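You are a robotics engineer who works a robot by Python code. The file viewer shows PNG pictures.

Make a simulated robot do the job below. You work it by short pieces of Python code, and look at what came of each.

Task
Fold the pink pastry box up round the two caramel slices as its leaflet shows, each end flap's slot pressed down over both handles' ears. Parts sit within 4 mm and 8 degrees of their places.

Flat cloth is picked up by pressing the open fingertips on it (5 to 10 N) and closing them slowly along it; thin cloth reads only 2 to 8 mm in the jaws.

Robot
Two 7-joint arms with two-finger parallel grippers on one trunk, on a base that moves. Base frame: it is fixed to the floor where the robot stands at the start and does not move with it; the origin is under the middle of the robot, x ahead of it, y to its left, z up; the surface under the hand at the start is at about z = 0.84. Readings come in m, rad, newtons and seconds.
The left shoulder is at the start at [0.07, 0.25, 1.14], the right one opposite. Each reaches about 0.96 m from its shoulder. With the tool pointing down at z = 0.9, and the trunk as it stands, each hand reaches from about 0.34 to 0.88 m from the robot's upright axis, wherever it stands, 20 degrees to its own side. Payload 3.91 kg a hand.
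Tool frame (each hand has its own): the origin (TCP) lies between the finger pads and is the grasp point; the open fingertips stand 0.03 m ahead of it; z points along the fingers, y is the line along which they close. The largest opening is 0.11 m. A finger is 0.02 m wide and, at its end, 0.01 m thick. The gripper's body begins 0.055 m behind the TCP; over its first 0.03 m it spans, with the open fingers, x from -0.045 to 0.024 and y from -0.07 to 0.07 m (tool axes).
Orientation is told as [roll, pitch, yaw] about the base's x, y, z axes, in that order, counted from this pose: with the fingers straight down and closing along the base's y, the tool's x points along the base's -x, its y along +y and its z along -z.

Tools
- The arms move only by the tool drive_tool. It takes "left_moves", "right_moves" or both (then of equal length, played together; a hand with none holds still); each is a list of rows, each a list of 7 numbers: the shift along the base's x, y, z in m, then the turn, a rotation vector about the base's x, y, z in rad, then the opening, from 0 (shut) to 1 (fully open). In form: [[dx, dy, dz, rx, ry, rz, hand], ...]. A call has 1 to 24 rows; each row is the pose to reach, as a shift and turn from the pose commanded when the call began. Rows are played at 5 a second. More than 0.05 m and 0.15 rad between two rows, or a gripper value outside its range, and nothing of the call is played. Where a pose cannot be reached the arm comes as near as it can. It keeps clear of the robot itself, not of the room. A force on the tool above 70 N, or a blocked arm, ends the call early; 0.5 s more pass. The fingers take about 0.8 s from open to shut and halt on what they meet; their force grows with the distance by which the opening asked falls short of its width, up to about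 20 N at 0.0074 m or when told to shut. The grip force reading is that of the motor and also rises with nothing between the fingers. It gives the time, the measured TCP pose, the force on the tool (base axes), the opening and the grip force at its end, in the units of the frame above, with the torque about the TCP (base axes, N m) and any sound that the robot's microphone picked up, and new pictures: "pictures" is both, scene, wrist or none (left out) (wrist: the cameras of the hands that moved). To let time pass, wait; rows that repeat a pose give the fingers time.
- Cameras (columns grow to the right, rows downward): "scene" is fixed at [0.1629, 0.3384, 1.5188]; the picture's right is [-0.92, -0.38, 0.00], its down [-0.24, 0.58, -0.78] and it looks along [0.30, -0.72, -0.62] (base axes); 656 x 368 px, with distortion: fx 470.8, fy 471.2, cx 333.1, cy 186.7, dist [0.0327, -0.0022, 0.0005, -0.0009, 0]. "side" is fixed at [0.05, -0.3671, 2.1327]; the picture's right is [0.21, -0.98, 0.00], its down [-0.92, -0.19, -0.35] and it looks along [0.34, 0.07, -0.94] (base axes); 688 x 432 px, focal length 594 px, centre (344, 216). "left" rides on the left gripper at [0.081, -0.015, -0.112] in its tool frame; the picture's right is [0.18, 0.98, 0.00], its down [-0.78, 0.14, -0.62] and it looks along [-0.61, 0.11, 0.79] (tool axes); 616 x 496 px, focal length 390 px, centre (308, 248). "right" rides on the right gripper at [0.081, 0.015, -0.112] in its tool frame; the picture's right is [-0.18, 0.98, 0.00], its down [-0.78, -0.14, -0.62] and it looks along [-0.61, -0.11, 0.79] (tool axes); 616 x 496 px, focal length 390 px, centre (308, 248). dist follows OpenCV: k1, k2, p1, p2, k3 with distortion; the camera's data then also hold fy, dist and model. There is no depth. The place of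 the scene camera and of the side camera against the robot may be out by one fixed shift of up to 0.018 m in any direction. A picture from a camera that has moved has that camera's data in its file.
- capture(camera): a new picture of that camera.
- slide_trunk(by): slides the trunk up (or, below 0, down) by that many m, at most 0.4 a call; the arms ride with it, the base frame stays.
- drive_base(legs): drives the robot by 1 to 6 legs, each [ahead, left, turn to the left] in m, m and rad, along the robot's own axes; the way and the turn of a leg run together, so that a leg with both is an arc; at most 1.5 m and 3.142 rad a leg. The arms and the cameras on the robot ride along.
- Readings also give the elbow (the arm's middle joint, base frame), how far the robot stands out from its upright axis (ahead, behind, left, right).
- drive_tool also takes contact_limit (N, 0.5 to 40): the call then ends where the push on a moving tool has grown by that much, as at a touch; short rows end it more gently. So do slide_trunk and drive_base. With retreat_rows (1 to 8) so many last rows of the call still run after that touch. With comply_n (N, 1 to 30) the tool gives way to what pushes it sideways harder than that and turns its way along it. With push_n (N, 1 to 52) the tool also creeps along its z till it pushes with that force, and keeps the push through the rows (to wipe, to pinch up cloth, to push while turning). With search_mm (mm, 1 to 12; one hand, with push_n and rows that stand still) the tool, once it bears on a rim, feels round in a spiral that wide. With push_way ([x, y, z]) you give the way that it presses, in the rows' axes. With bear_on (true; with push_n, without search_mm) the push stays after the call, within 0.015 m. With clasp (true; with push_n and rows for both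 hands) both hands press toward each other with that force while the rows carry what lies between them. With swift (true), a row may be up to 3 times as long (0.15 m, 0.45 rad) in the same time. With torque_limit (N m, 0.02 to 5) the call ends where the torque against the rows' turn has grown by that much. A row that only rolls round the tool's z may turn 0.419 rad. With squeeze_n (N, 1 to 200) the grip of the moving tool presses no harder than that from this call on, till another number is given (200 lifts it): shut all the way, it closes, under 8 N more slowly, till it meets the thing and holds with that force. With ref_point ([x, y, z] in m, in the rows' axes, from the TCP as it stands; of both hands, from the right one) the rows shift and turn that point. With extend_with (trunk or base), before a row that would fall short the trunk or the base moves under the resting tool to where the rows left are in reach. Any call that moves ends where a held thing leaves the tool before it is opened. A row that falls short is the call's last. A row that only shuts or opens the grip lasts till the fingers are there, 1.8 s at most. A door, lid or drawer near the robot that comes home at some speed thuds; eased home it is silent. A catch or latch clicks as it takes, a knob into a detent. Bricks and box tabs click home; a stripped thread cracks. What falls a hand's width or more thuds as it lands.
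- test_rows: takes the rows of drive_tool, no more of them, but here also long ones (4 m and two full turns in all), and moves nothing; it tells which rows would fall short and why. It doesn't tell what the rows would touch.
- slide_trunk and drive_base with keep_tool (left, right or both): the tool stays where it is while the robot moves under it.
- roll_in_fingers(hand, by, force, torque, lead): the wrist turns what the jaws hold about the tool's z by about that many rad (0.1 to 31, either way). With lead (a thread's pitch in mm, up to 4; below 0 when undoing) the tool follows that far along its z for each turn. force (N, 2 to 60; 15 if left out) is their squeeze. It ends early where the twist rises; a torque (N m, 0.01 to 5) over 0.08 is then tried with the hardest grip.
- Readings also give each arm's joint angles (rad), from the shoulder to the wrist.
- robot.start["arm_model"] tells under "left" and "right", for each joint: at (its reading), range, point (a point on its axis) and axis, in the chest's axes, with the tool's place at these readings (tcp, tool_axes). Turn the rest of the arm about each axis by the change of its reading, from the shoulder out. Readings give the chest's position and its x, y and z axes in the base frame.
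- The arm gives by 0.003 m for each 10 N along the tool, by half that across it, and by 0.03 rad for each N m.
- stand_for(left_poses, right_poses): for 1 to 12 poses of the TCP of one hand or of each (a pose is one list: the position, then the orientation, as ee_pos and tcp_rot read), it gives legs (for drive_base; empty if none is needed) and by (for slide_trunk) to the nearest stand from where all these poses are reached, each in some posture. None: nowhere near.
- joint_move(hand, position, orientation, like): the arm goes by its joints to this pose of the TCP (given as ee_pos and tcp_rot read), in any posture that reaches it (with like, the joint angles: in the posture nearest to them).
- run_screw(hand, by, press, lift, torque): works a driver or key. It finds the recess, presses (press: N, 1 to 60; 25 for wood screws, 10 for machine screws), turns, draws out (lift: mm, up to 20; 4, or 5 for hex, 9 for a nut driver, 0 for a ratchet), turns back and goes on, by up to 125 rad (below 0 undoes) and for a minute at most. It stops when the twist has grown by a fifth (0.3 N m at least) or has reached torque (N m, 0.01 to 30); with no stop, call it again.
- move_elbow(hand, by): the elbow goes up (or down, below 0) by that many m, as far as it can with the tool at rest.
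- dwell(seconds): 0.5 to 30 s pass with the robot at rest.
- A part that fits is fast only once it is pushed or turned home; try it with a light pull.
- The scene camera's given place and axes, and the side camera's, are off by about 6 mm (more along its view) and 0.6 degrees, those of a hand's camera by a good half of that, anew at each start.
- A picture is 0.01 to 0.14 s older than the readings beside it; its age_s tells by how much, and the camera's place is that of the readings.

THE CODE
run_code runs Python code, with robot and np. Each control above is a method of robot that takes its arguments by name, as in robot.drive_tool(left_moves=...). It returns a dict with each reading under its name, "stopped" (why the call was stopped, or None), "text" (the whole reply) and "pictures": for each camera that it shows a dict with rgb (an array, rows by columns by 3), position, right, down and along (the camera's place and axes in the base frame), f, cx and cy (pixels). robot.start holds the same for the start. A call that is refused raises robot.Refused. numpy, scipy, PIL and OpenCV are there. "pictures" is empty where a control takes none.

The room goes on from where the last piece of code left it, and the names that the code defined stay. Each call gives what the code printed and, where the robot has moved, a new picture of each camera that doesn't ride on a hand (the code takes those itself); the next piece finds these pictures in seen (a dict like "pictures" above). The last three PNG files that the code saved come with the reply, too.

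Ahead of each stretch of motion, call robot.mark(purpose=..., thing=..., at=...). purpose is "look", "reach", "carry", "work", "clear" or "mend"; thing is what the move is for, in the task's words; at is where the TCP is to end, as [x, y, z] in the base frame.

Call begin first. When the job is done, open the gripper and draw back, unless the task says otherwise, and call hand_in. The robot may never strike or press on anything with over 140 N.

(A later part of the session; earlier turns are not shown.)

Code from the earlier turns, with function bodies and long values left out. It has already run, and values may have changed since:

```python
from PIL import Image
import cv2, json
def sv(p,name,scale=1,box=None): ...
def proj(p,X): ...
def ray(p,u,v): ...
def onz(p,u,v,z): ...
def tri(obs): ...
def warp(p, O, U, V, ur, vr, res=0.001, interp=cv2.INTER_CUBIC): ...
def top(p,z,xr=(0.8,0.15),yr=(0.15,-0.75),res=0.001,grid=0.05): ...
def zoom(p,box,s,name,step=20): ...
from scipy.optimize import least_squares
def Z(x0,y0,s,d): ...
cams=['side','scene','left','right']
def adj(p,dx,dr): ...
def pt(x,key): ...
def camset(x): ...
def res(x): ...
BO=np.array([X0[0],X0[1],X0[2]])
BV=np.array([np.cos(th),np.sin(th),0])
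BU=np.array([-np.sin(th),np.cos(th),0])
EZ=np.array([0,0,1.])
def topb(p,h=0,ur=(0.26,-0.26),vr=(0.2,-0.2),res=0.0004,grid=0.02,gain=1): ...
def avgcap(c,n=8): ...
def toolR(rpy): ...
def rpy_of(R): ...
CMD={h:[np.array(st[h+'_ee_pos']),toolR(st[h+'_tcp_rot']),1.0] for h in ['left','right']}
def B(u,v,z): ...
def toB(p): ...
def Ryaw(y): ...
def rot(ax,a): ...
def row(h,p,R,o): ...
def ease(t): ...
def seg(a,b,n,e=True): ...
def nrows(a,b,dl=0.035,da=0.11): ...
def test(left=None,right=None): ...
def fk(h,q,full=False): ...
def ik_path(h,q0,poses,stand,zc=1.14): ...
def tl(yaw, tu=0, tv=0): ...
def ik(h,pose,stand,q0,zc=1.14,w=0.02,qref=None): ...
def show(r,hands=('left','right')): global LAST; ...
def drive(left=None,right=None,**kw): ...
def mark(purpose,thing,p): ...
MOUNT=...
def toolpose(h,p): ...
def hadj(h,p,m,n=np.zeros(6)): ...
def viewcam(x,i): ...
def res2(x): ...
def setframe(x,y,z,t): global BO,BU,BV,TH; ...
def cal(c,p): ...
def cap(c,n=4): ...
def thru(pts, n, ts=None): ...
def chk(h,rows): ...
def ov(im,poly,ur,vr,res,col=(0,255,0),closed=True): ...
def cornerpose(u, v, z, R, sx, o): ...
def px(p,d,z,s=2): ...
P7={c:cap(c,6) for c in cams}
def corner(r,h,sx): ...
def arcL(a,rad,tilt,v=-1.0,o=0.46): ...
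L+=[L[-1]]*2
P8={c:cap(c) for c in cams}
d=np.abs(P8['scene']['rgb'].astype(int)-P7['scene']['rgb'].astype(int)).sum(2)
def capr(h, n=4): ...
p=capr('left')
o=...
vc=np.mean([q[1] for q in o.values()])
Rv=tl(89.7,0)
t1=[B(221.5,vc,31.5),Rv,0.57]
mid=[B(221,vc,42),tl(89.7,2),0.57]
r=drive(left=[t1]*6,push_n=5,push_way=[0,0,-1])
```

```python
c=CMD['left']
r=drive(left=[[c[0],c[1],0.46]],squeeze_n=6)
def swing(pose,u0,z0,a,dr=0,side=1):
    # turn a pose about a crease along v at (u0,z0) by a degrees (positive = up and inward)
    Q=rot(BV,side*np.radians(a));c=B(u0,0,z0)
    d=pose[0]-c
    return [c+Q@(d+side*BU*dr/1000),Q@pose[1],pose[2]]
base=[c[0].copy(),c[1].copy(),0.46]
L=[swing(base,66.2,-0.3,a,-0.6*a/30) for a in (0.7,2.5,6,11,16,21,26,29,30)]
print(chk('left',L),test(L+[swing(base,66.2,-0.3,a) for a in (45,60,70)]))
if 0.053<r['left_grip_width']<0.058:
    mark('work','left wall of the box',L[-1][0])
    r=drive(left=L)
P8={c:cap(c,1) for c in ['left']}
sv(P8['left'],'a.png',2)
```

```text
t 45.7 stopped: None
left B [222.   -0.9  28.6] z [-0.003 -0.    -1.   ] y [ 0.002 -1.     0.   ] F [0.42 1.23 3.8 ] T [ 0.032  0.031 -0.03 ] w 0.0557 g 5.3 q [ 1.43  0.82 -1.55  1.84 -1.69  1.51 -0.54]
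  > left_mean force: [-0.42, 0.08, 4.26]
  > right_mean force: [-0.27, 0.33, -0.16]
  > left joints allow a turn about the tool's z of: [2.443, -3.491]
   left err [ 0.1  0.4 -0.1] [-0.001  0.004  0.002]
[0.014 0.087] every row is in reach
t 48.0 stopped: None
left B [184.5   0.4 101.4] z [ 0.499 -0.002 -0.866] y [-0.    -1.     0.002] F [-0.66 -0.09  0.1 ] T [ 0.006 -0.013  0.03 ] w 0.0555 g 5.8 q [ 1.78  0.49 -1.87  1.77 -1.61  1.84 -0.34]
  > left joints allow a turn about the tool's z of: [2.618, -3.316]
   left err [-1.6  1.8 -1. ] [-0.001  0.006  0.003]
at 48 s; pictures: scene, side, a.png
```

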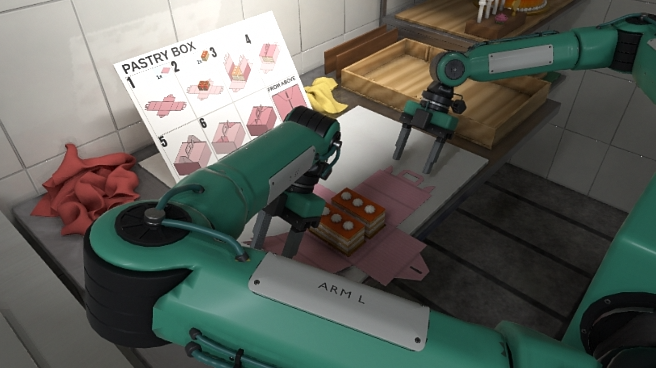

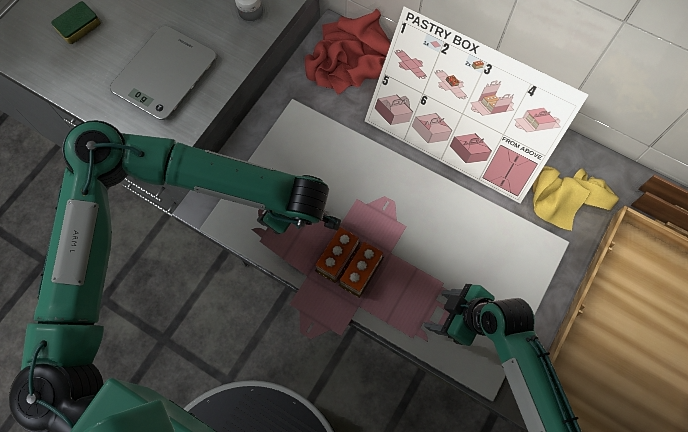

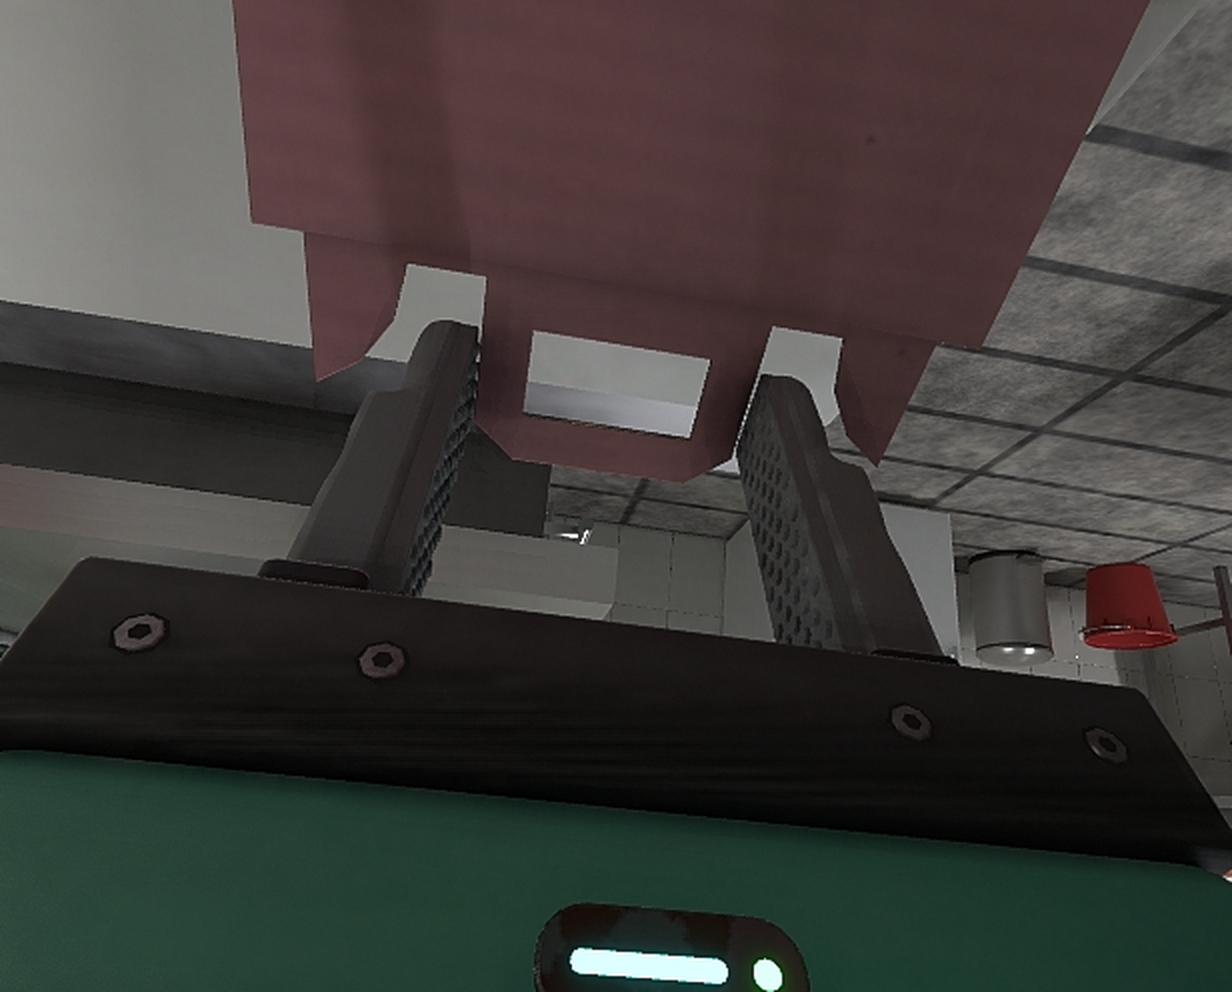

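```python
def sh(p,du=0,dv=0,dz=0,o=None): return [p[0]+(du*BU+dv*BV+dz*EZ)/1000,p[1],p[2] if o is None else o]
L=[sh(swing(base,66.2,-0.3,a,-0.3),dv=-1.0*min(1,(a-30)/10)) for a in (32,36,41,46,51,56,61,65,67.5,68)]
print(chk('left',L),test(L))
mark('work','left wall of the box',L[-1][0])
r=drive(left=L)
Pa={c:cap(c,1) for c in ['left','side','scene']}
if not r['stopped']:
    r=drive(left=[sh(L[-1],o=0.58)])
Pb={c:cap(c,4) for c in cams}
sv(Pa['left'],'a.png',1.5);sv(Pb['left'],'b.png',1.5);zoom(Pb['side'],(230,130,490,360),4,'c.png')
```

```text
[0.014 0.087] every row is in reach
t 50.6 stopped: stopped in row 10 (left hand): the held thing left the tool; the commanded pose is now the measured one
left B [ 96.9  -2.  151.8] z [ 0.924 -0.001 -0.382] y [ 0.001 -1.     0.006] F [-0.34  1.17 -0.1 ] T [-0.007 -0.051 -0.01 ] w 0.0557 g 0.4 q [ 2.03 -0.12 -2.35  1.48 -1.3   2.01 -0.35]
  > left joints allow a turn about the tool's z of: [2.618, -3.316]
  > stopped in row 10 (left hand): the held thing left the tool; the commanded pose is now the measured one
   left err [-0.6  0.3 -2.9] [ 0.002 -0.001 -0.   ]
at 51 s; pictures: scene, side, a.png, b.png, c.png
```

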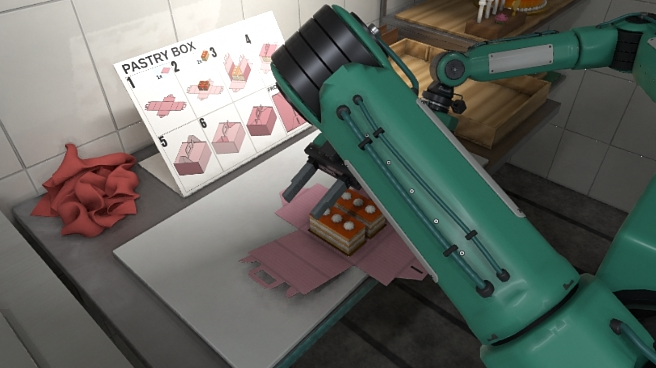

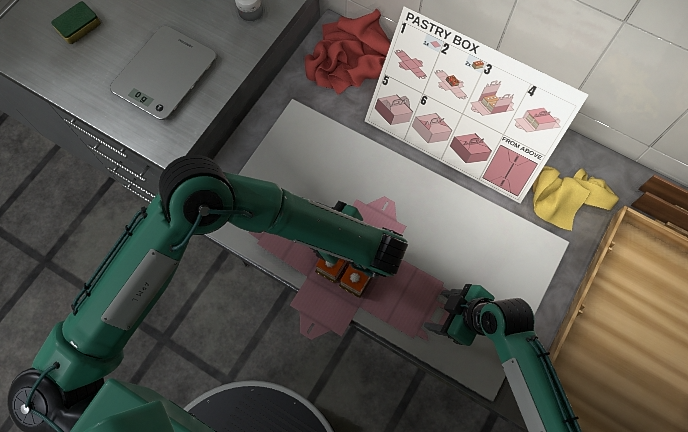

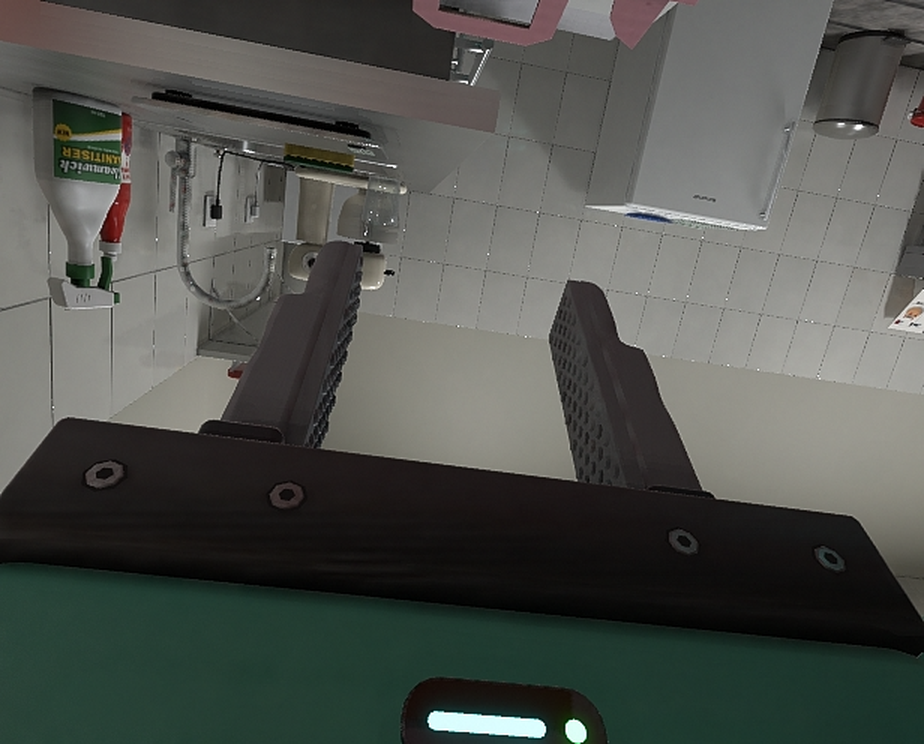

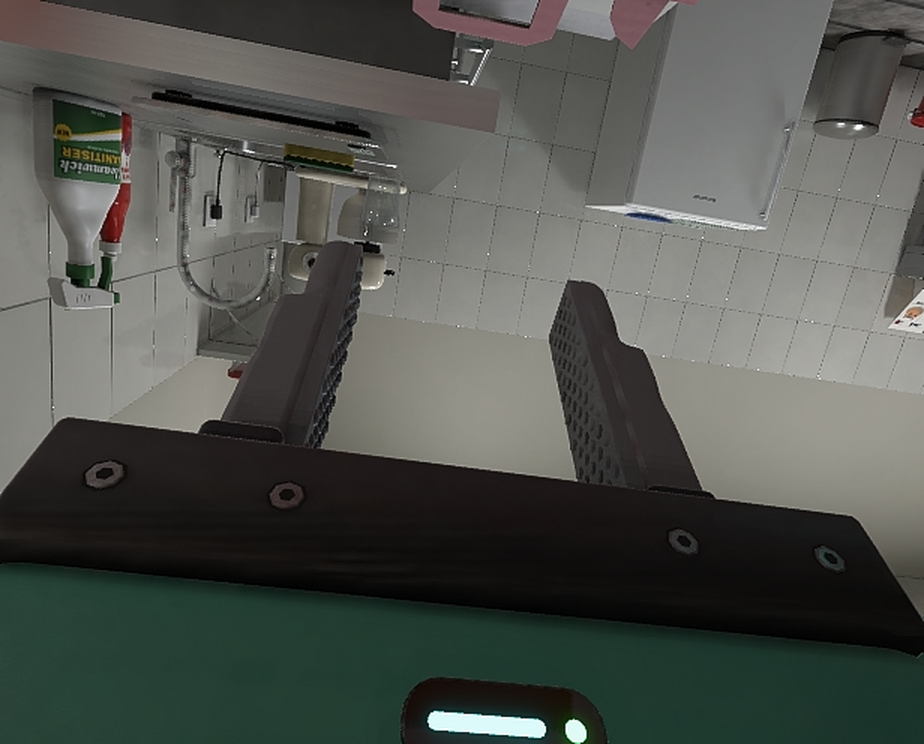

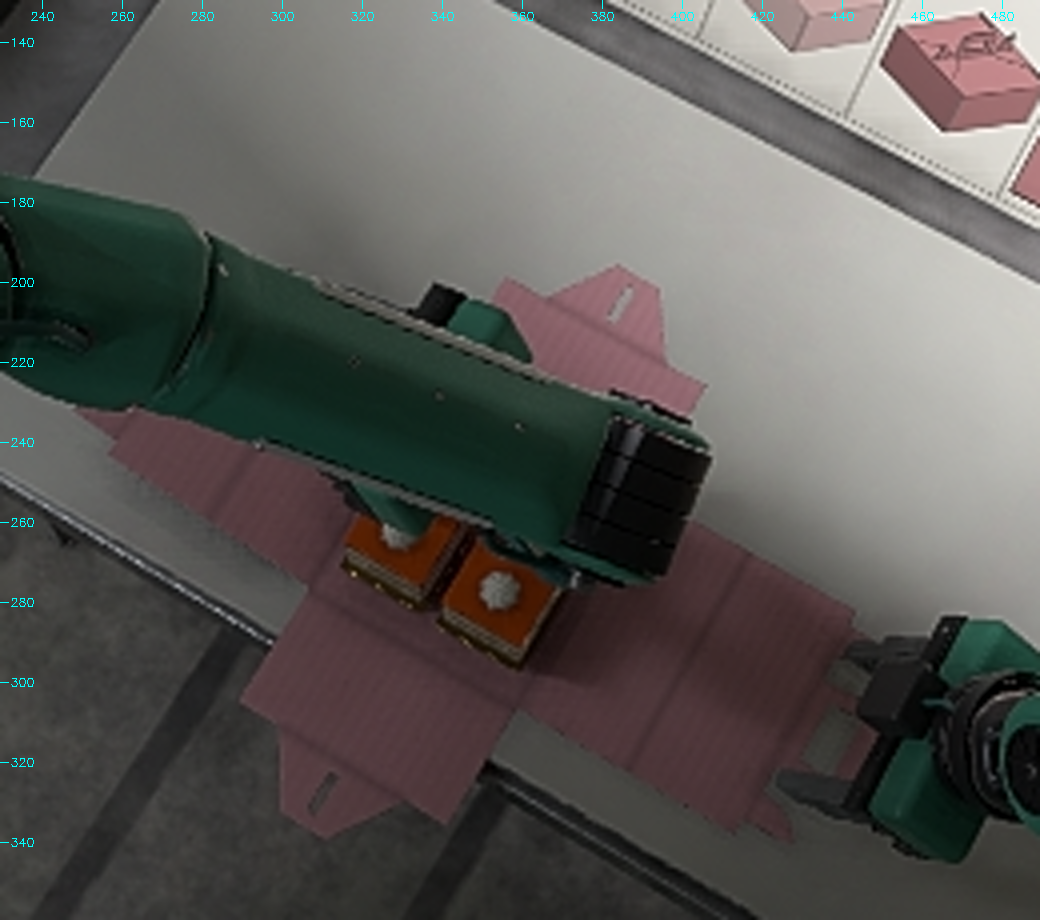

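```python
DIM=dict(a=66.3,b=72.0,hw=67.3,lid=65.3,ew=72.7,fl=39.2,wv=70.6)
HOUT=[(0,61.3),(30.3,60.3),(23.5,52),(14.5,46),(2,43.3),(2,28.2),(33,28.2),(41.8,19.4)]
def model(S):
    # S: du,dv,dyaw(deg), aL,bL,gL, aR,bR,gR, eF,fF, eN,fN (absolute angles from lying flat outward). Returns named points (box frame, mm) and polygons
    pts={};polys=[]
    t=np.radians(S['yaw']);
    def W(u,v,z):
        return np.array([S['du']+u*np.cos(t)+v*np.sin(t),S['dv']+v*np.cos(t)-u*np.sin(t),z+S.get('dz',0)])
    a,b,wv=DIM['a'],DIM['b'],DIM['wv']
    for su in (1,-1):
        for sw in (1,-1): pts['b',su,sw]=W(su*a,sw*b,0)
    polys.append([pts['b',1,1],pts['b',-1,1],pts['b',-1,-1],pts['b',1,-1]])
    for su,n in ((1,'L'),(-1,'R')):
        al,be,ga=np.radians([S['a'+n],S['b'+n],S['g'+n]])
        H0=np.array([a,0]);H1=H0+DIM['hw']*np.array([np.cos(al),np.sin(al)]);H2=H1+DIM['lid']*np.array([np.cos(be),np.sin(be)]);d=np.array([np.cos(ga),np.sin(ga)])
        f=lambda H,v:W(su*H[0],v,H[1])
        for sw in (1,-1):
            pts['w',su,sw]=f(H1,sw*wv);pts['lid',su,sw]=f(H2,sw*wv)
            for nm,(s_,v) in dict(eroot=HOUT[0],ear=HOUT[1],ein=HOUT[4],hroot=HOUT[5],ch=HOUT[6],top=HOUT[7],hole0=(11.5,18.3),hole1=(31.5,18.3)).items(): pts[nm,su,sw]=f(H2+s_*d,sw*v)
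        polys.append([f(H0,wv),f(H1,wv),f(H1,-wv),f(H0,-wv)]);polys.append([f(H1,wv),f(H2,wv),f(H2,-wv),f(H1,-wv)])
        polys.append([f(H2+s_*d,v) for s_,v in HOUT]+[f(H2+s_*d,-v) for s_,v in HOUT[::-1]])
        polys.append([pts['hole0',su,1],pts['hole1',su,1],pts['hole1',su,-1],pts['hole0',su,-1]])
    for sw,n in ((1,'F'),(-1,'N')):
        e,fa=np.radians([S['e'+n],S['f'+n]])
        H0=np.array([b,0]);H1=H0+DIM['ew']*np.array([np.cos(e),np.sin(e)]);d=np.array([np.cos(fa),np.sin(fa)])
        f=lambda H,u:W(u,sw*H[0],H[1])
        for su in (1,-1):
            pts['ew',su,sw]=f(H1,su*a);pts['fb',su,sw]=f(H1,su*39.9);pts['ft',su,sw]=f(H1+DIM['fl']*d,su*14.1)
            pts['s0',su,sw]=f(H1+7*d,su*2.8);pts['s1',su,sw]=f(H1+32.5*d,su*2.8)
        polys.append([f(H0,a),f(H1,a),f(H1,-a),f(H0,-a)]);polys.append([pts['fb',1,sw],pts['ft',1,sw],pts['ft',-1,sw],pts['fb',-1,sw]])
        polys.append([pts['s0',1,sw],pts['s1',1,sw],pts['s1',-1,sw],pts['s0',-1,sw]])
    return pts,polys
def Bw(q): q=np.asarray(q,float);return BO+(q[...,0:1]*BU+q[...,1:2]*BV+q[...,2:3]*EZ)/1000
def view(p,box,s,name,S=None,gain=1.0,step=20,gamma=1.0):
    x0,y0,x1,y1=box
    a=np.clip(255*(p['rgb']/255.*gain)**gamma,0,255).astype(np.uint8)
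    im=cv2.resize(a[y0:y1,x0:x1],None,fx=s,fy=s,interpolation=cv2.INTER_CUBIC).copy()
    if S is not None:
        for pl in model(S)[1]:
            X=Bw(np.array(pl))
            if ((X-p['position'])@p['along']).min()<0.02: continue
            q=(proj(p,X)-[x0,y0]+0.5)*s-0.5
            if np.abs(q).max()<1e5: cv2.polylines(im,[(q*16).round().astype(np.int32)],True,(0,255,0),1,cv2.LINE_AA,4)
    Image.fromarray(im).save(name)
def fit(S,free,views,prior=None):
    def f(x):
        T=dict(S);T.update(zip(free,x));pts=model(T)[0];r=[]
        for p,o in views:
            for k,uv in o.items(): r+=list(proj(p,Bw(pts[k]))-uv)
        r+=list((x-np.array([S[k] for k in free]))*0.003)
        return np.array(r)
    s=least_squares(f,[S[k] for k in free]);T=dict(S);T.update(zip(free,map(float,s.x)))
    sd=np.sqrt(np.diag(np.linalg.inv(s.jac.T@s.jac)))*0.5
    print('rms %.2f'%np.sqrt(np.mean(s.fun[:-len(free)]**2)),{k:'%.1f+-%.1f'%(T[k],e) for k,e in zip(free,sd)})
    return T
S=dict(du=-3,dv=0,yaw=0,aL=15,bL=15,gL=15,aR=0,bR=0,gR=0,eF=0,fF=0,eN=0,fN=0)
view(Pb['scene'],(220,160,440,330),5,'a.png',None,1.5)
view(Pb['right'],(0,0,616,330),2,'b.png',S,1.5)
```

```text
at 51 s; pictures: a.png, b.png
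```

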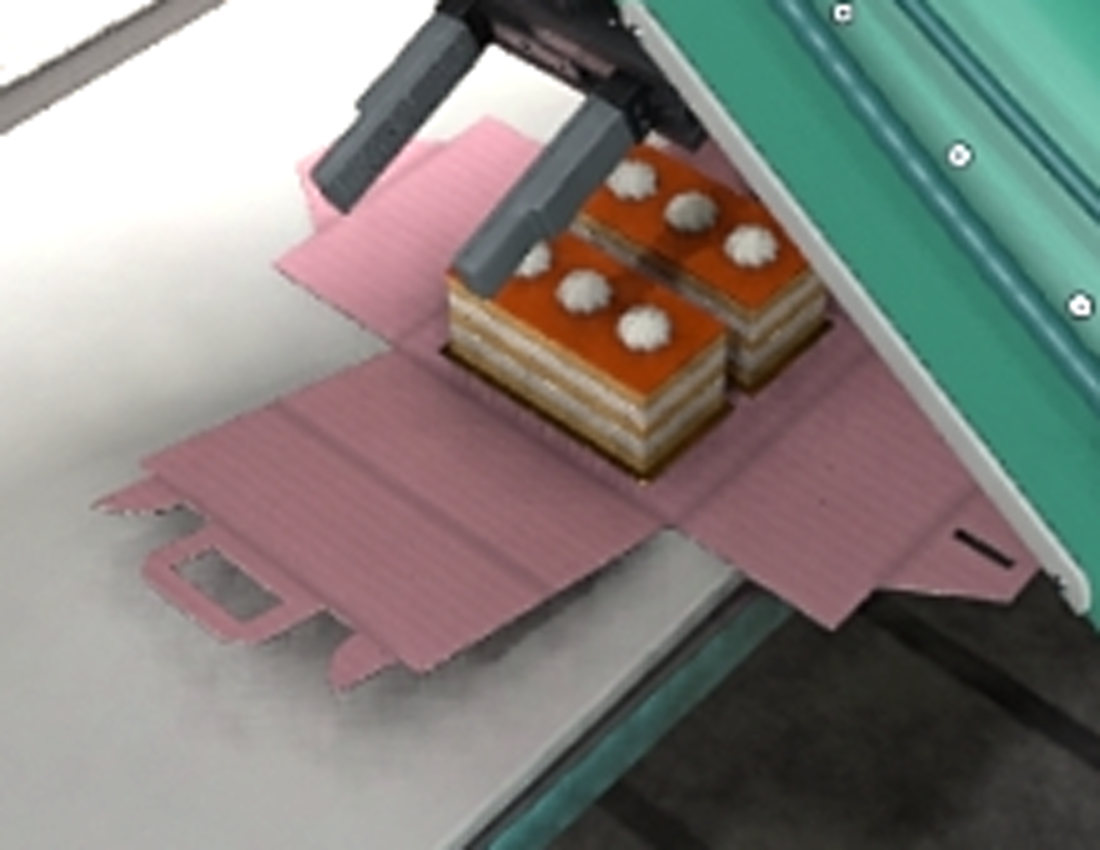

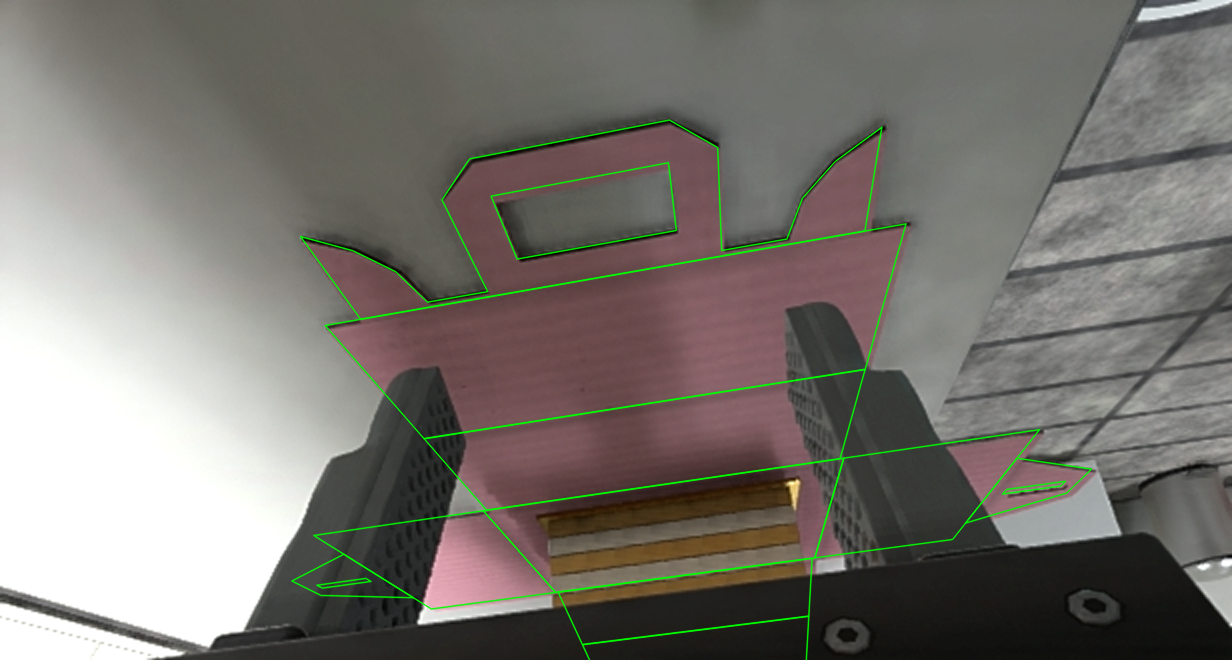

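```python
V=[(Pb['scene'],Z(220,160,5,{('lid',1,1):(139,464),('lid',1,-1):(421,672),('ear',1,1):(90,507),('ear',1,-1):(337,692),('b',1,1):(394,347),('b',1,-1):(670,526),('ew',1,1):(273,265),('ew',1,-1):(833,631),('ew',-1,1):(490,115),('w',1,1):(279,401),('w',1,-1):(553,591)})),
   (Pb['side'],Z(230,130,4,{('lid',1,-1):(108,454),('ew',1,-1):(240,701),('ew',-1,-1):(447,825),('ew',-1,1):(708,385),('lid',-1,1):(856,611),('lid',-1,-1):(733,833),('ear',-1,-1):(793,843),('ft',1,1):(619,264)})),
   (Pb['left'],Z(0,0,1.5,{('ear',1,-1):(630,49),('top',1,-1):(527,46),('ch',1,-1):(551,37),('top',1,1):(431,25),('ch',1,1):(413,7)}))]
S=fit(S,['du','dv','yaw','aL','bL','gL'],V)
view(Pb['scene'],(220,160,440,330),5,'a.png',S,1.5)
```

```text
rms 0.48 {'du': '-3.0+-0.2', 'dv': '-0.7+-0.2', 'yaw': '0.1+-0.1', 'aL': '17.0+-0.7', 'bL': '14.6+-0.9', 'gL': '18.3+-1.1'}
at 51 s; pictures: a.png
```

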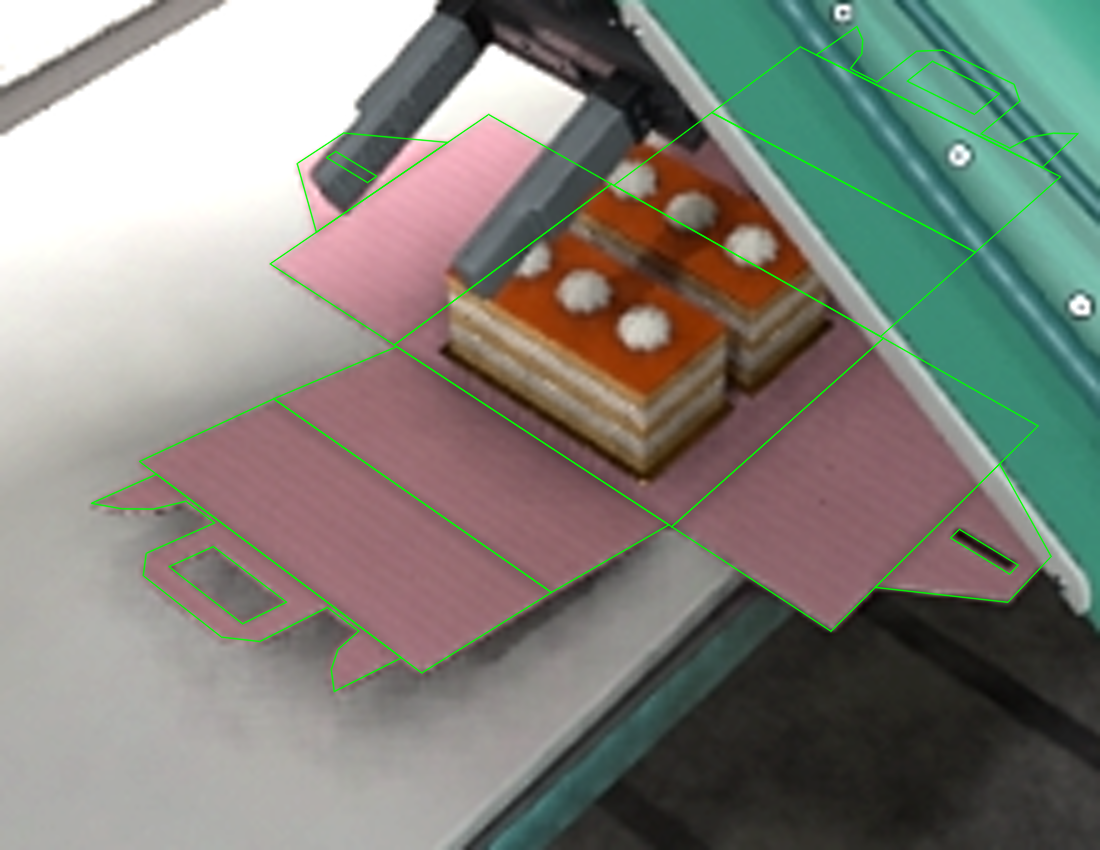

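```python
S.update(aL=16.5,bL=15.5,gL=16.0)
def hpt(S,side,s_,n_=0):
    # point on the handle's middle line, s mm from its crease, n mm toward its inner face
    n='L' if side>0 else 'R';pts=model(S)[0];H2=(pts['lid',side,1]+pts['lid',side,-1])/2;g=np.radians(S['g'+n])
    return H2+np.array([side*(s_*np.cos(g)-n_*np.sin(g)),0,s_*np.sin(g)+n_*np.cos(g)])
def tippose(q,R,o,back=0): return [Bw(q)-R[:,2]*(0.030+back/1000),R,o]
gripL=tippose(hpt(S,1,10,-2),tl(90,55),0.60)
preL=tippose(hpt(S,1,10,-2),tl(90,55),0.60,back=36)
a=CMD['left'];a[2]=0.506
L=thru([a,tippose([165,-1,130],tl(90,-20),0.55),tippose([215,-1,95],tl(90,27),0.6),preL],21,[0,0.38,0.76,1])
p=capr('right')
o=px(p,{'ch far':(446,199),'ch near':(720,147),'top far':(474,161),'top near':(672,123),'lid far':(331,326),'lid near':(909,226)},0)
vc=np.mean([q[1] for q in o.values()]);print(vc)
hR=[B(-224.3,vc,34),tl(90,0),0.57]
Rr=thru([CMD['right'],[B(-225,vc,48),tl(90,-4),0.57],hR],21,[0,0.7,1])
print(chk('left',L),chk('right',Rr),test(L,Rr))
mark('reach','handles of the box',gripL[0])
r=drive(left=L,right=Rr)
Pc={c:capr(c) for c in ['left','right']}
view(Pc['left'],(0,0,616,330),2,'a.png',S,1.5);view(Pc['right'],(0,0,616,330),2,'b.png',S,1.5)
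```

```text
ch far [-235.9   28.1    0. ]
ch near [-235.9  -27.     0. ]
top far [-243.8   19.6    0. ]
top near [-243.7  -18.4    0. ]
lid far [-202.8   69.7    0. ]
lid near [-202.6  -68.8    0. ]
0.5451232187043544
[0.012 0.104] [0.003 0.031] every row is in reach
t 55.9 stopped: None
left B [254.2  -1.7  76.5] z [-0.821  0.005 -0.571] y [-0.005 -1.    -0.002] F [-0.06 -0.19  0.1 ] T [ 0.025  0.012 -0.02 ] w 0.0659 g 0.1 q [ 1.5   1.13 -1.75  1.74 -0.66  0.92 -1.4 ]
right B [-223.8   -1.7   33.7] z [-0.    -0.008 -1.   ] y [-0.    -1.     0.008] F [0.76 0.06 0.2 ] T [-0.006  0.013  0.01 ] w 0.0637 g 0.0 q [ 1.64  0.8  -1.83  1.83  1.57 -1.36 -0.55]
  > left joints allow a turn about the tool's z of: [1.745, -4.712]
  > right joints allow a turn about the tool's z of: [3.491, -2.443]
   left err [-0.8 -0.7  1.2] [-0.002 -0.003  0.005]
   right err [ 0.5 -2.2 -0.3] [ 0.008 -0.     0.   ]
at 56 s; pictures: scene, side, a.png, b.png
```

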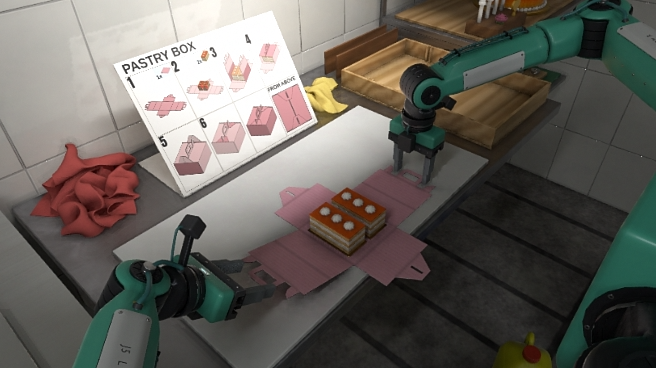

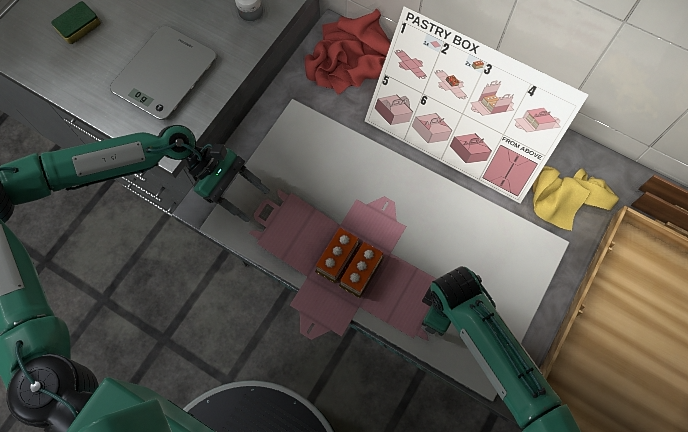

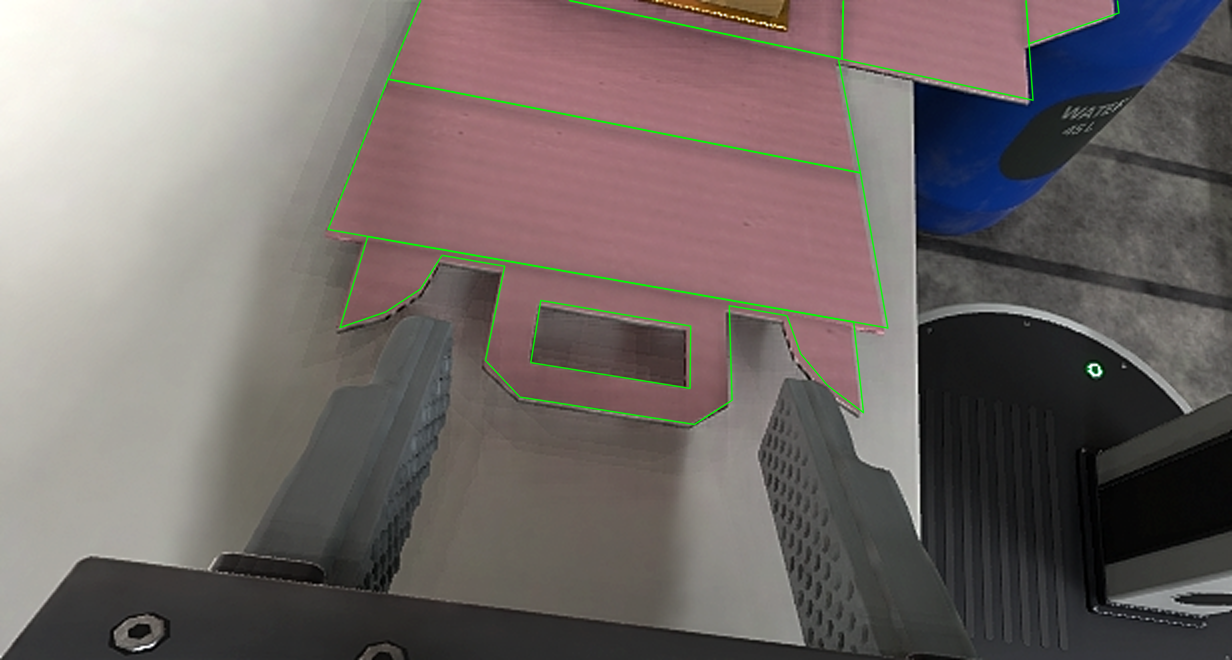

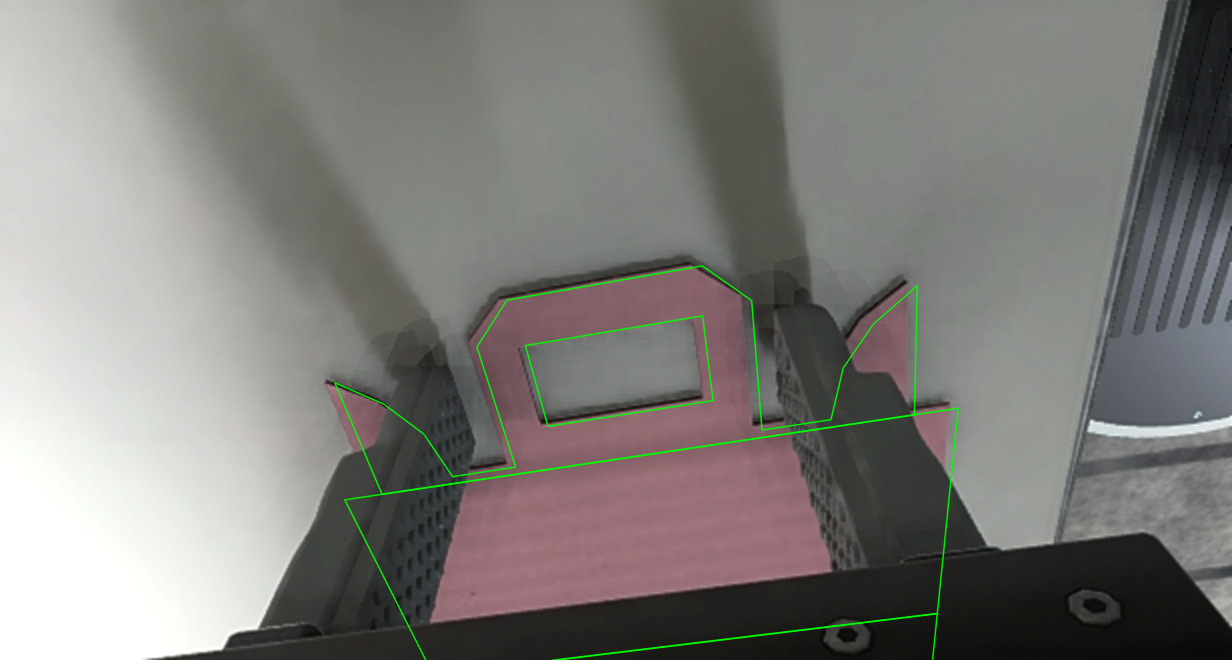

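```python
o=px(Pc['right'],{'ch far':(468,341),'ch near':(743,297),'top far':(498,297),'top near':(692,263),'ear far':(325,382),'ear near':(905,279)},0)
vc=np.mean([q[1] for q in o.values()]);print(vc)
t1=[B(-224.8,vc,31),rot(BU,-0.006)@tl(90,0),0.57]
mark('reach','right handle of the box',B(-224.8,vc,29))
r=drive(right=[t1]*7,push_n=5,push_way=[0,0,-1])
```

```text
ch far [-236.5   29.1    0. ]
ch near [-236.  -27.    0.]
top far [-244.6   20.5    0. ]
top near [-244.7  -18.     0. ]
ear far [-232.7   61.8    0. ]
ear near [-234.1  -58.3    0. ]
1.3565865672982724
t 57.6 stopped: None
right B [-224.    -0.1   28.7] z [ 0.     0.001 -1.   ] y [-0.001 -1.    -0.001] F [-0.64 -0.63  6.1 ] T [0.076 0.006 0.03 ] w 0.064 g 0.9 q [ 1.63  0.8  -1.83  1.83  1.55 -1.35 -0.55]
  > left_mean force: [0.09, 0.08, -0.1]
  > right_mean force: [-0.18, -0.42, 4.47]
  > right joints allow a turn about the tool's z of: [3.491, -2.443]
   right err [ 0.8 -1.5 -2.3] [ 0.005 -0.     0.001]
at 58 s; pictures: scene, side
```

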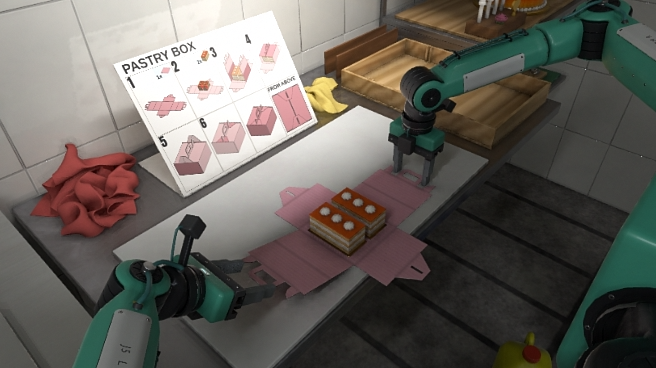

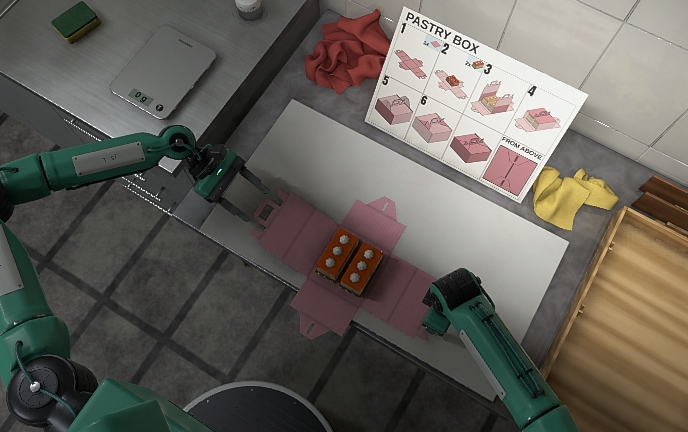

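```python
c=CMD['right']
baseR=[c[0].copy(),c[1].copy(),0.46]
Rr=[sh(swing(baseR,-69.3,-0.3,a,-0.3*min(1,a/30),side=-1),dz=1.2*min(1,a/10)) for a in (0.7,2.5,6,11,17,23,29,35,41,47,53,58,61,62)]
tt=test(None,Rr);print(chk('right',Rr),tt)
assert 'every row' in tt
r=drive(right=[baseR],squeeze_n=6)
if 0.053<r['right_grip_width']<0.058:
    mark('work','right wall of the box',Rr[-1][0])
    r=drive(right=Rr)
    Pa={c:cap(c,1) for c in cams}
    if not r['stopped']:
        r=drive(right=[sh(Rr[-1],o=0.58)])
Pb={c:cap(c,4) for c in cams}
view(Pa['scene'],(260,90,460,300),5,'a.png',None,1.5);view(Pb['scene'],(260,90,460,300),5,'b.png',None,1.5);sv(Pa['right'],'c.png',1.5)
```

```text
[0.016 0.105] every row is in reach
t 58.6 stopped: None
right B [-223.8    0.    28.7] z [ 0.     0.001 -1.   ] y [-0.001 -1.    -0.001] F [-1.05 -1.23  6.8 ] T [-0.01  -0.028 -0.01 ] w 0.0554 g 5.3 q [ 1.63  0.8  -1.83  1.83  1.55 -1.35 -0.55]
  > left_mean force: [-0.11, -0.1, 0.41]
  > right_mean force: [-0.72, -0.74, 6.67]
  > right joints allow a turn about the tool's z of: [3.491, -2.443]
   right err [0.2 0.2 0. ] [0. 0. 0.]
t 62.5 stopped: None
right B [-117.8    0.1  148.2] z [-0.882 -0.005 -0.47 ] y [ 0.002 -1.     0.006] F [-0.19  0.06 -0.1 ] T [-0.032  0.    -0.02 ] w 0.0553 g 5.9 q [ 2.04 -0.03 -2.33  1.54  1.82 -1.93 -0.34]
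  > right joints allow a turn about the tool's z of: [3.316, -2.618]
   right err [-1.6  0.2 -2.6] [ 0.006  0.001 -0.004]
t 63.2 stopped: None
right B [-117.5    0.5  147. ] z [-0.886 -0.    -0.463] y [-0.    -1.     0.001] F [-0.69  0.13  0.  ] T [-0.028  0.01   0.01 ] w 0.0636 g 0.0 q [ 2.04 -0.04 -2.33  1.54  1.82 -1.93 -0.34]
  > left_mean force: [0.18, 0.18, -0.15]
  > right_mean force: [-0.4, -0.32, -0.05]
  > right joints allow a turn about the tool's z of: [3.316, -2.618]
   right err [-1.3  0.6 -3.8] [ 0.    -0.007 -0.001]
at 63 s; pictures: scene, side, a.png, b.png, c.png
```

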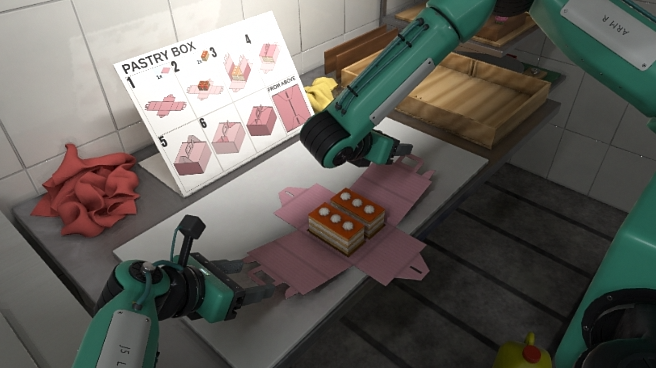

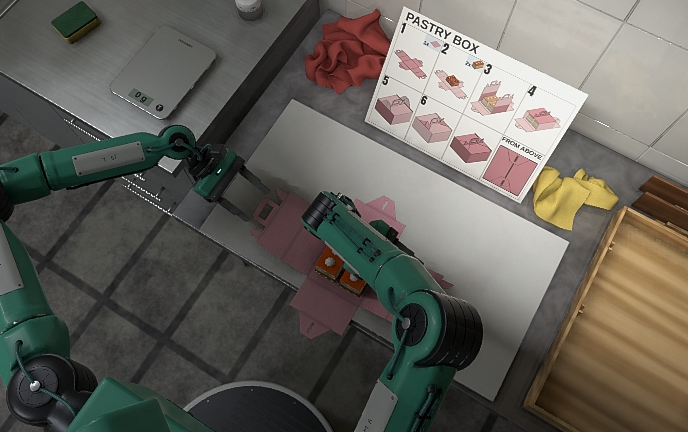

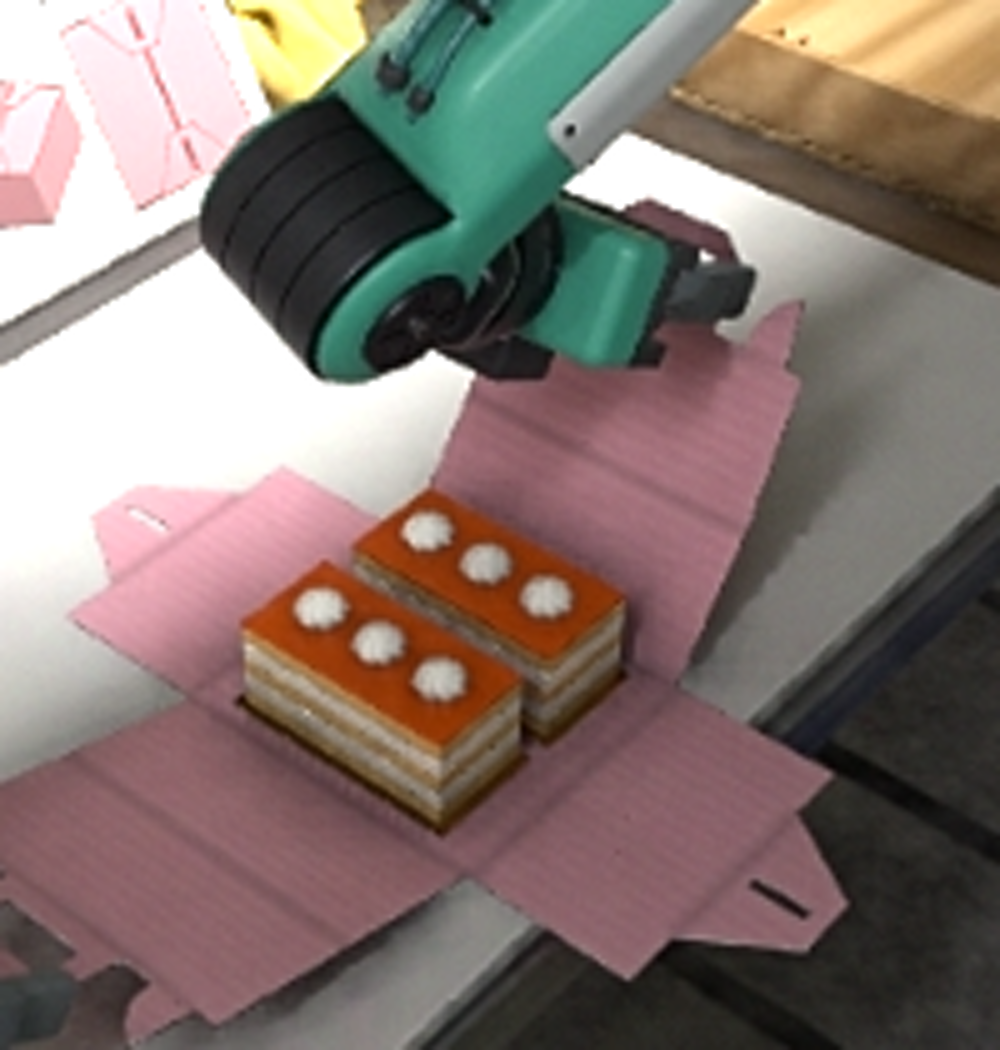

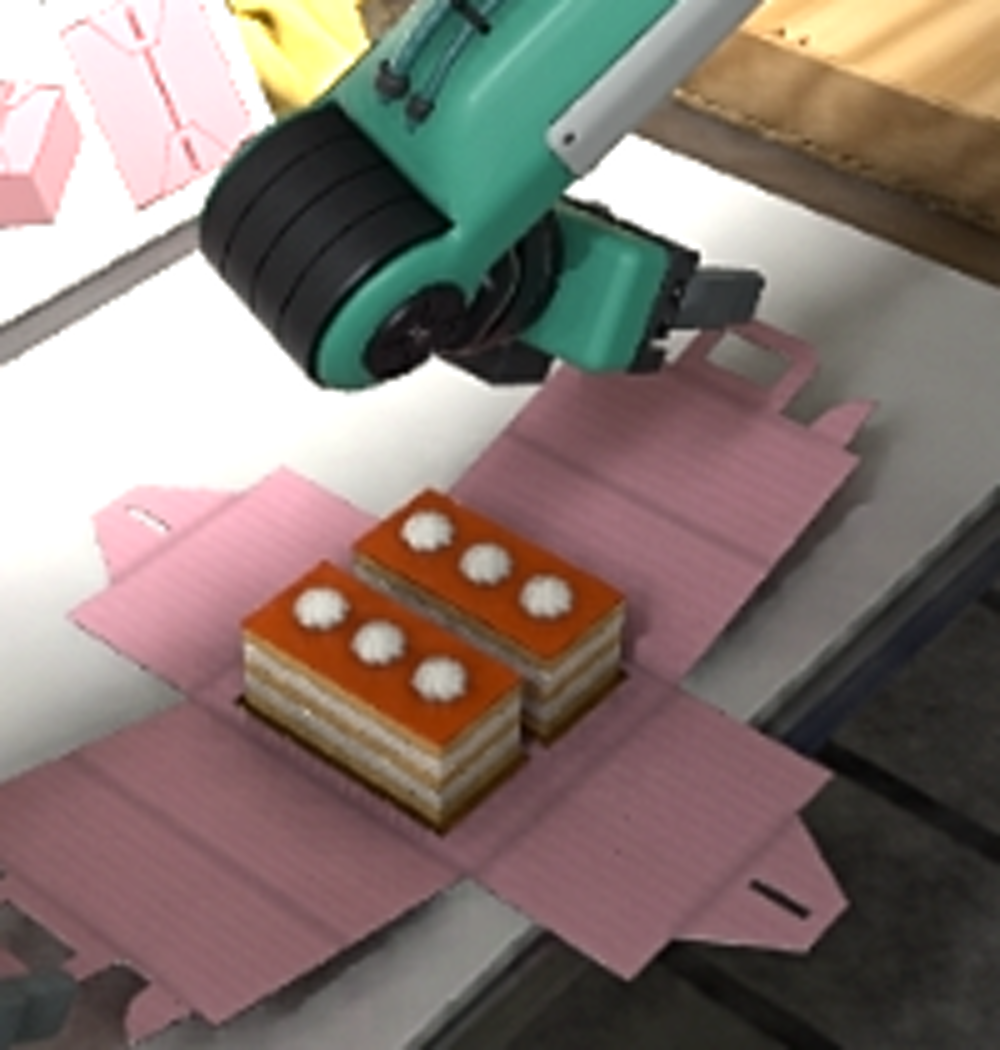

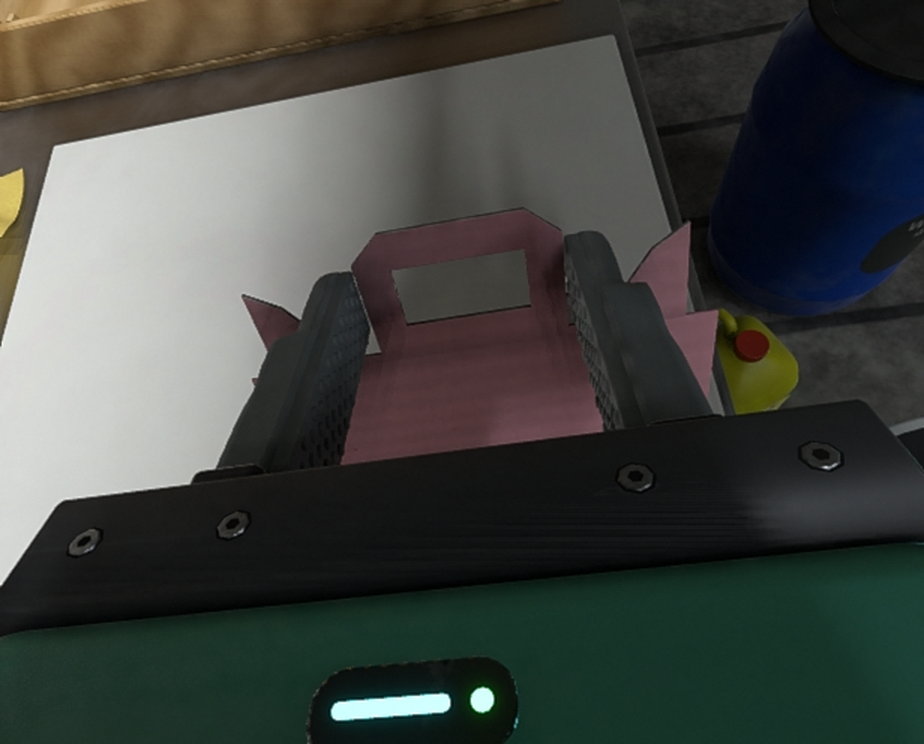

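```python
com={('ew',1,1):(69,616),('ew',-1,1):(282,465),('ew',1,-1):(629,982),('ew',-1,-1):(834,774),('b',1,-1):(468,878),('b',-1,-1):(679,682),('ft',1,-1):(808,951),('ft',-1,-1):(849,904)}
Va=[(Pa['scene'],Z(260,90,5,{**com,('w',-1,-1):(742,531),('lid',-1,-1):(801,378),('ear',-1,-1):(804,299)})),
    (Pa['right'],Z(0,0,1.5,{('ear',-1,1):(241,294),('ear',-1,-1):(691,221),('lid',-1,-1):(719,310),('lid',-1,1):(251,378),('top',-1,1):(377,233),('top',-1,-1):(524,208),('ch',-1,1):(350,269),('ch',-1,-1):(564,232)}))]
Sa=fit(dict(S,aR=55,bR=65,gR=75),['du','dv','yaw','aR','bR','gR'],Va)
Vb=[(Pb['scene'],Z(260,90,5,{**com,('w',-1,-1):(772,566),('w',-1,1):(507,430),('lid',-1,-1):(860,458),('ear',-1,-1):(879,401),('top',-1,-1):(808,343)}))]
view(Pb['right'],(0,0,616,330),2,'a.png',None,1.5)
Sb=fit(dict(S,aR=15,bR=15,gR=15),['du','dv','yaw','aR','bR','gR'],Vb)
view(Pb['side'],(230,130,490,360),4,'b.png',Sb,1.5)
```

```text
rms 0.59 {'du': '-2.2+-0.4', 'dv': '0.2+-0.2', 'yaw': '0.1+-0.1', 'aR': '55.5+-1.1', 'bR': '63.9+-1.3', 'gR': '66.8+-0.5'}
rms 0.36 {'du': '-2.2+-0.4', 'dv': '0.3+-0.4', 'yaw': '0.5+-0.1', 'aR': '17.6+-1.1', 'bR': '17.7+-1.9', 'gR': '19.3+-3.3'}
at 63 s; pictures: a.png, b.png
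```

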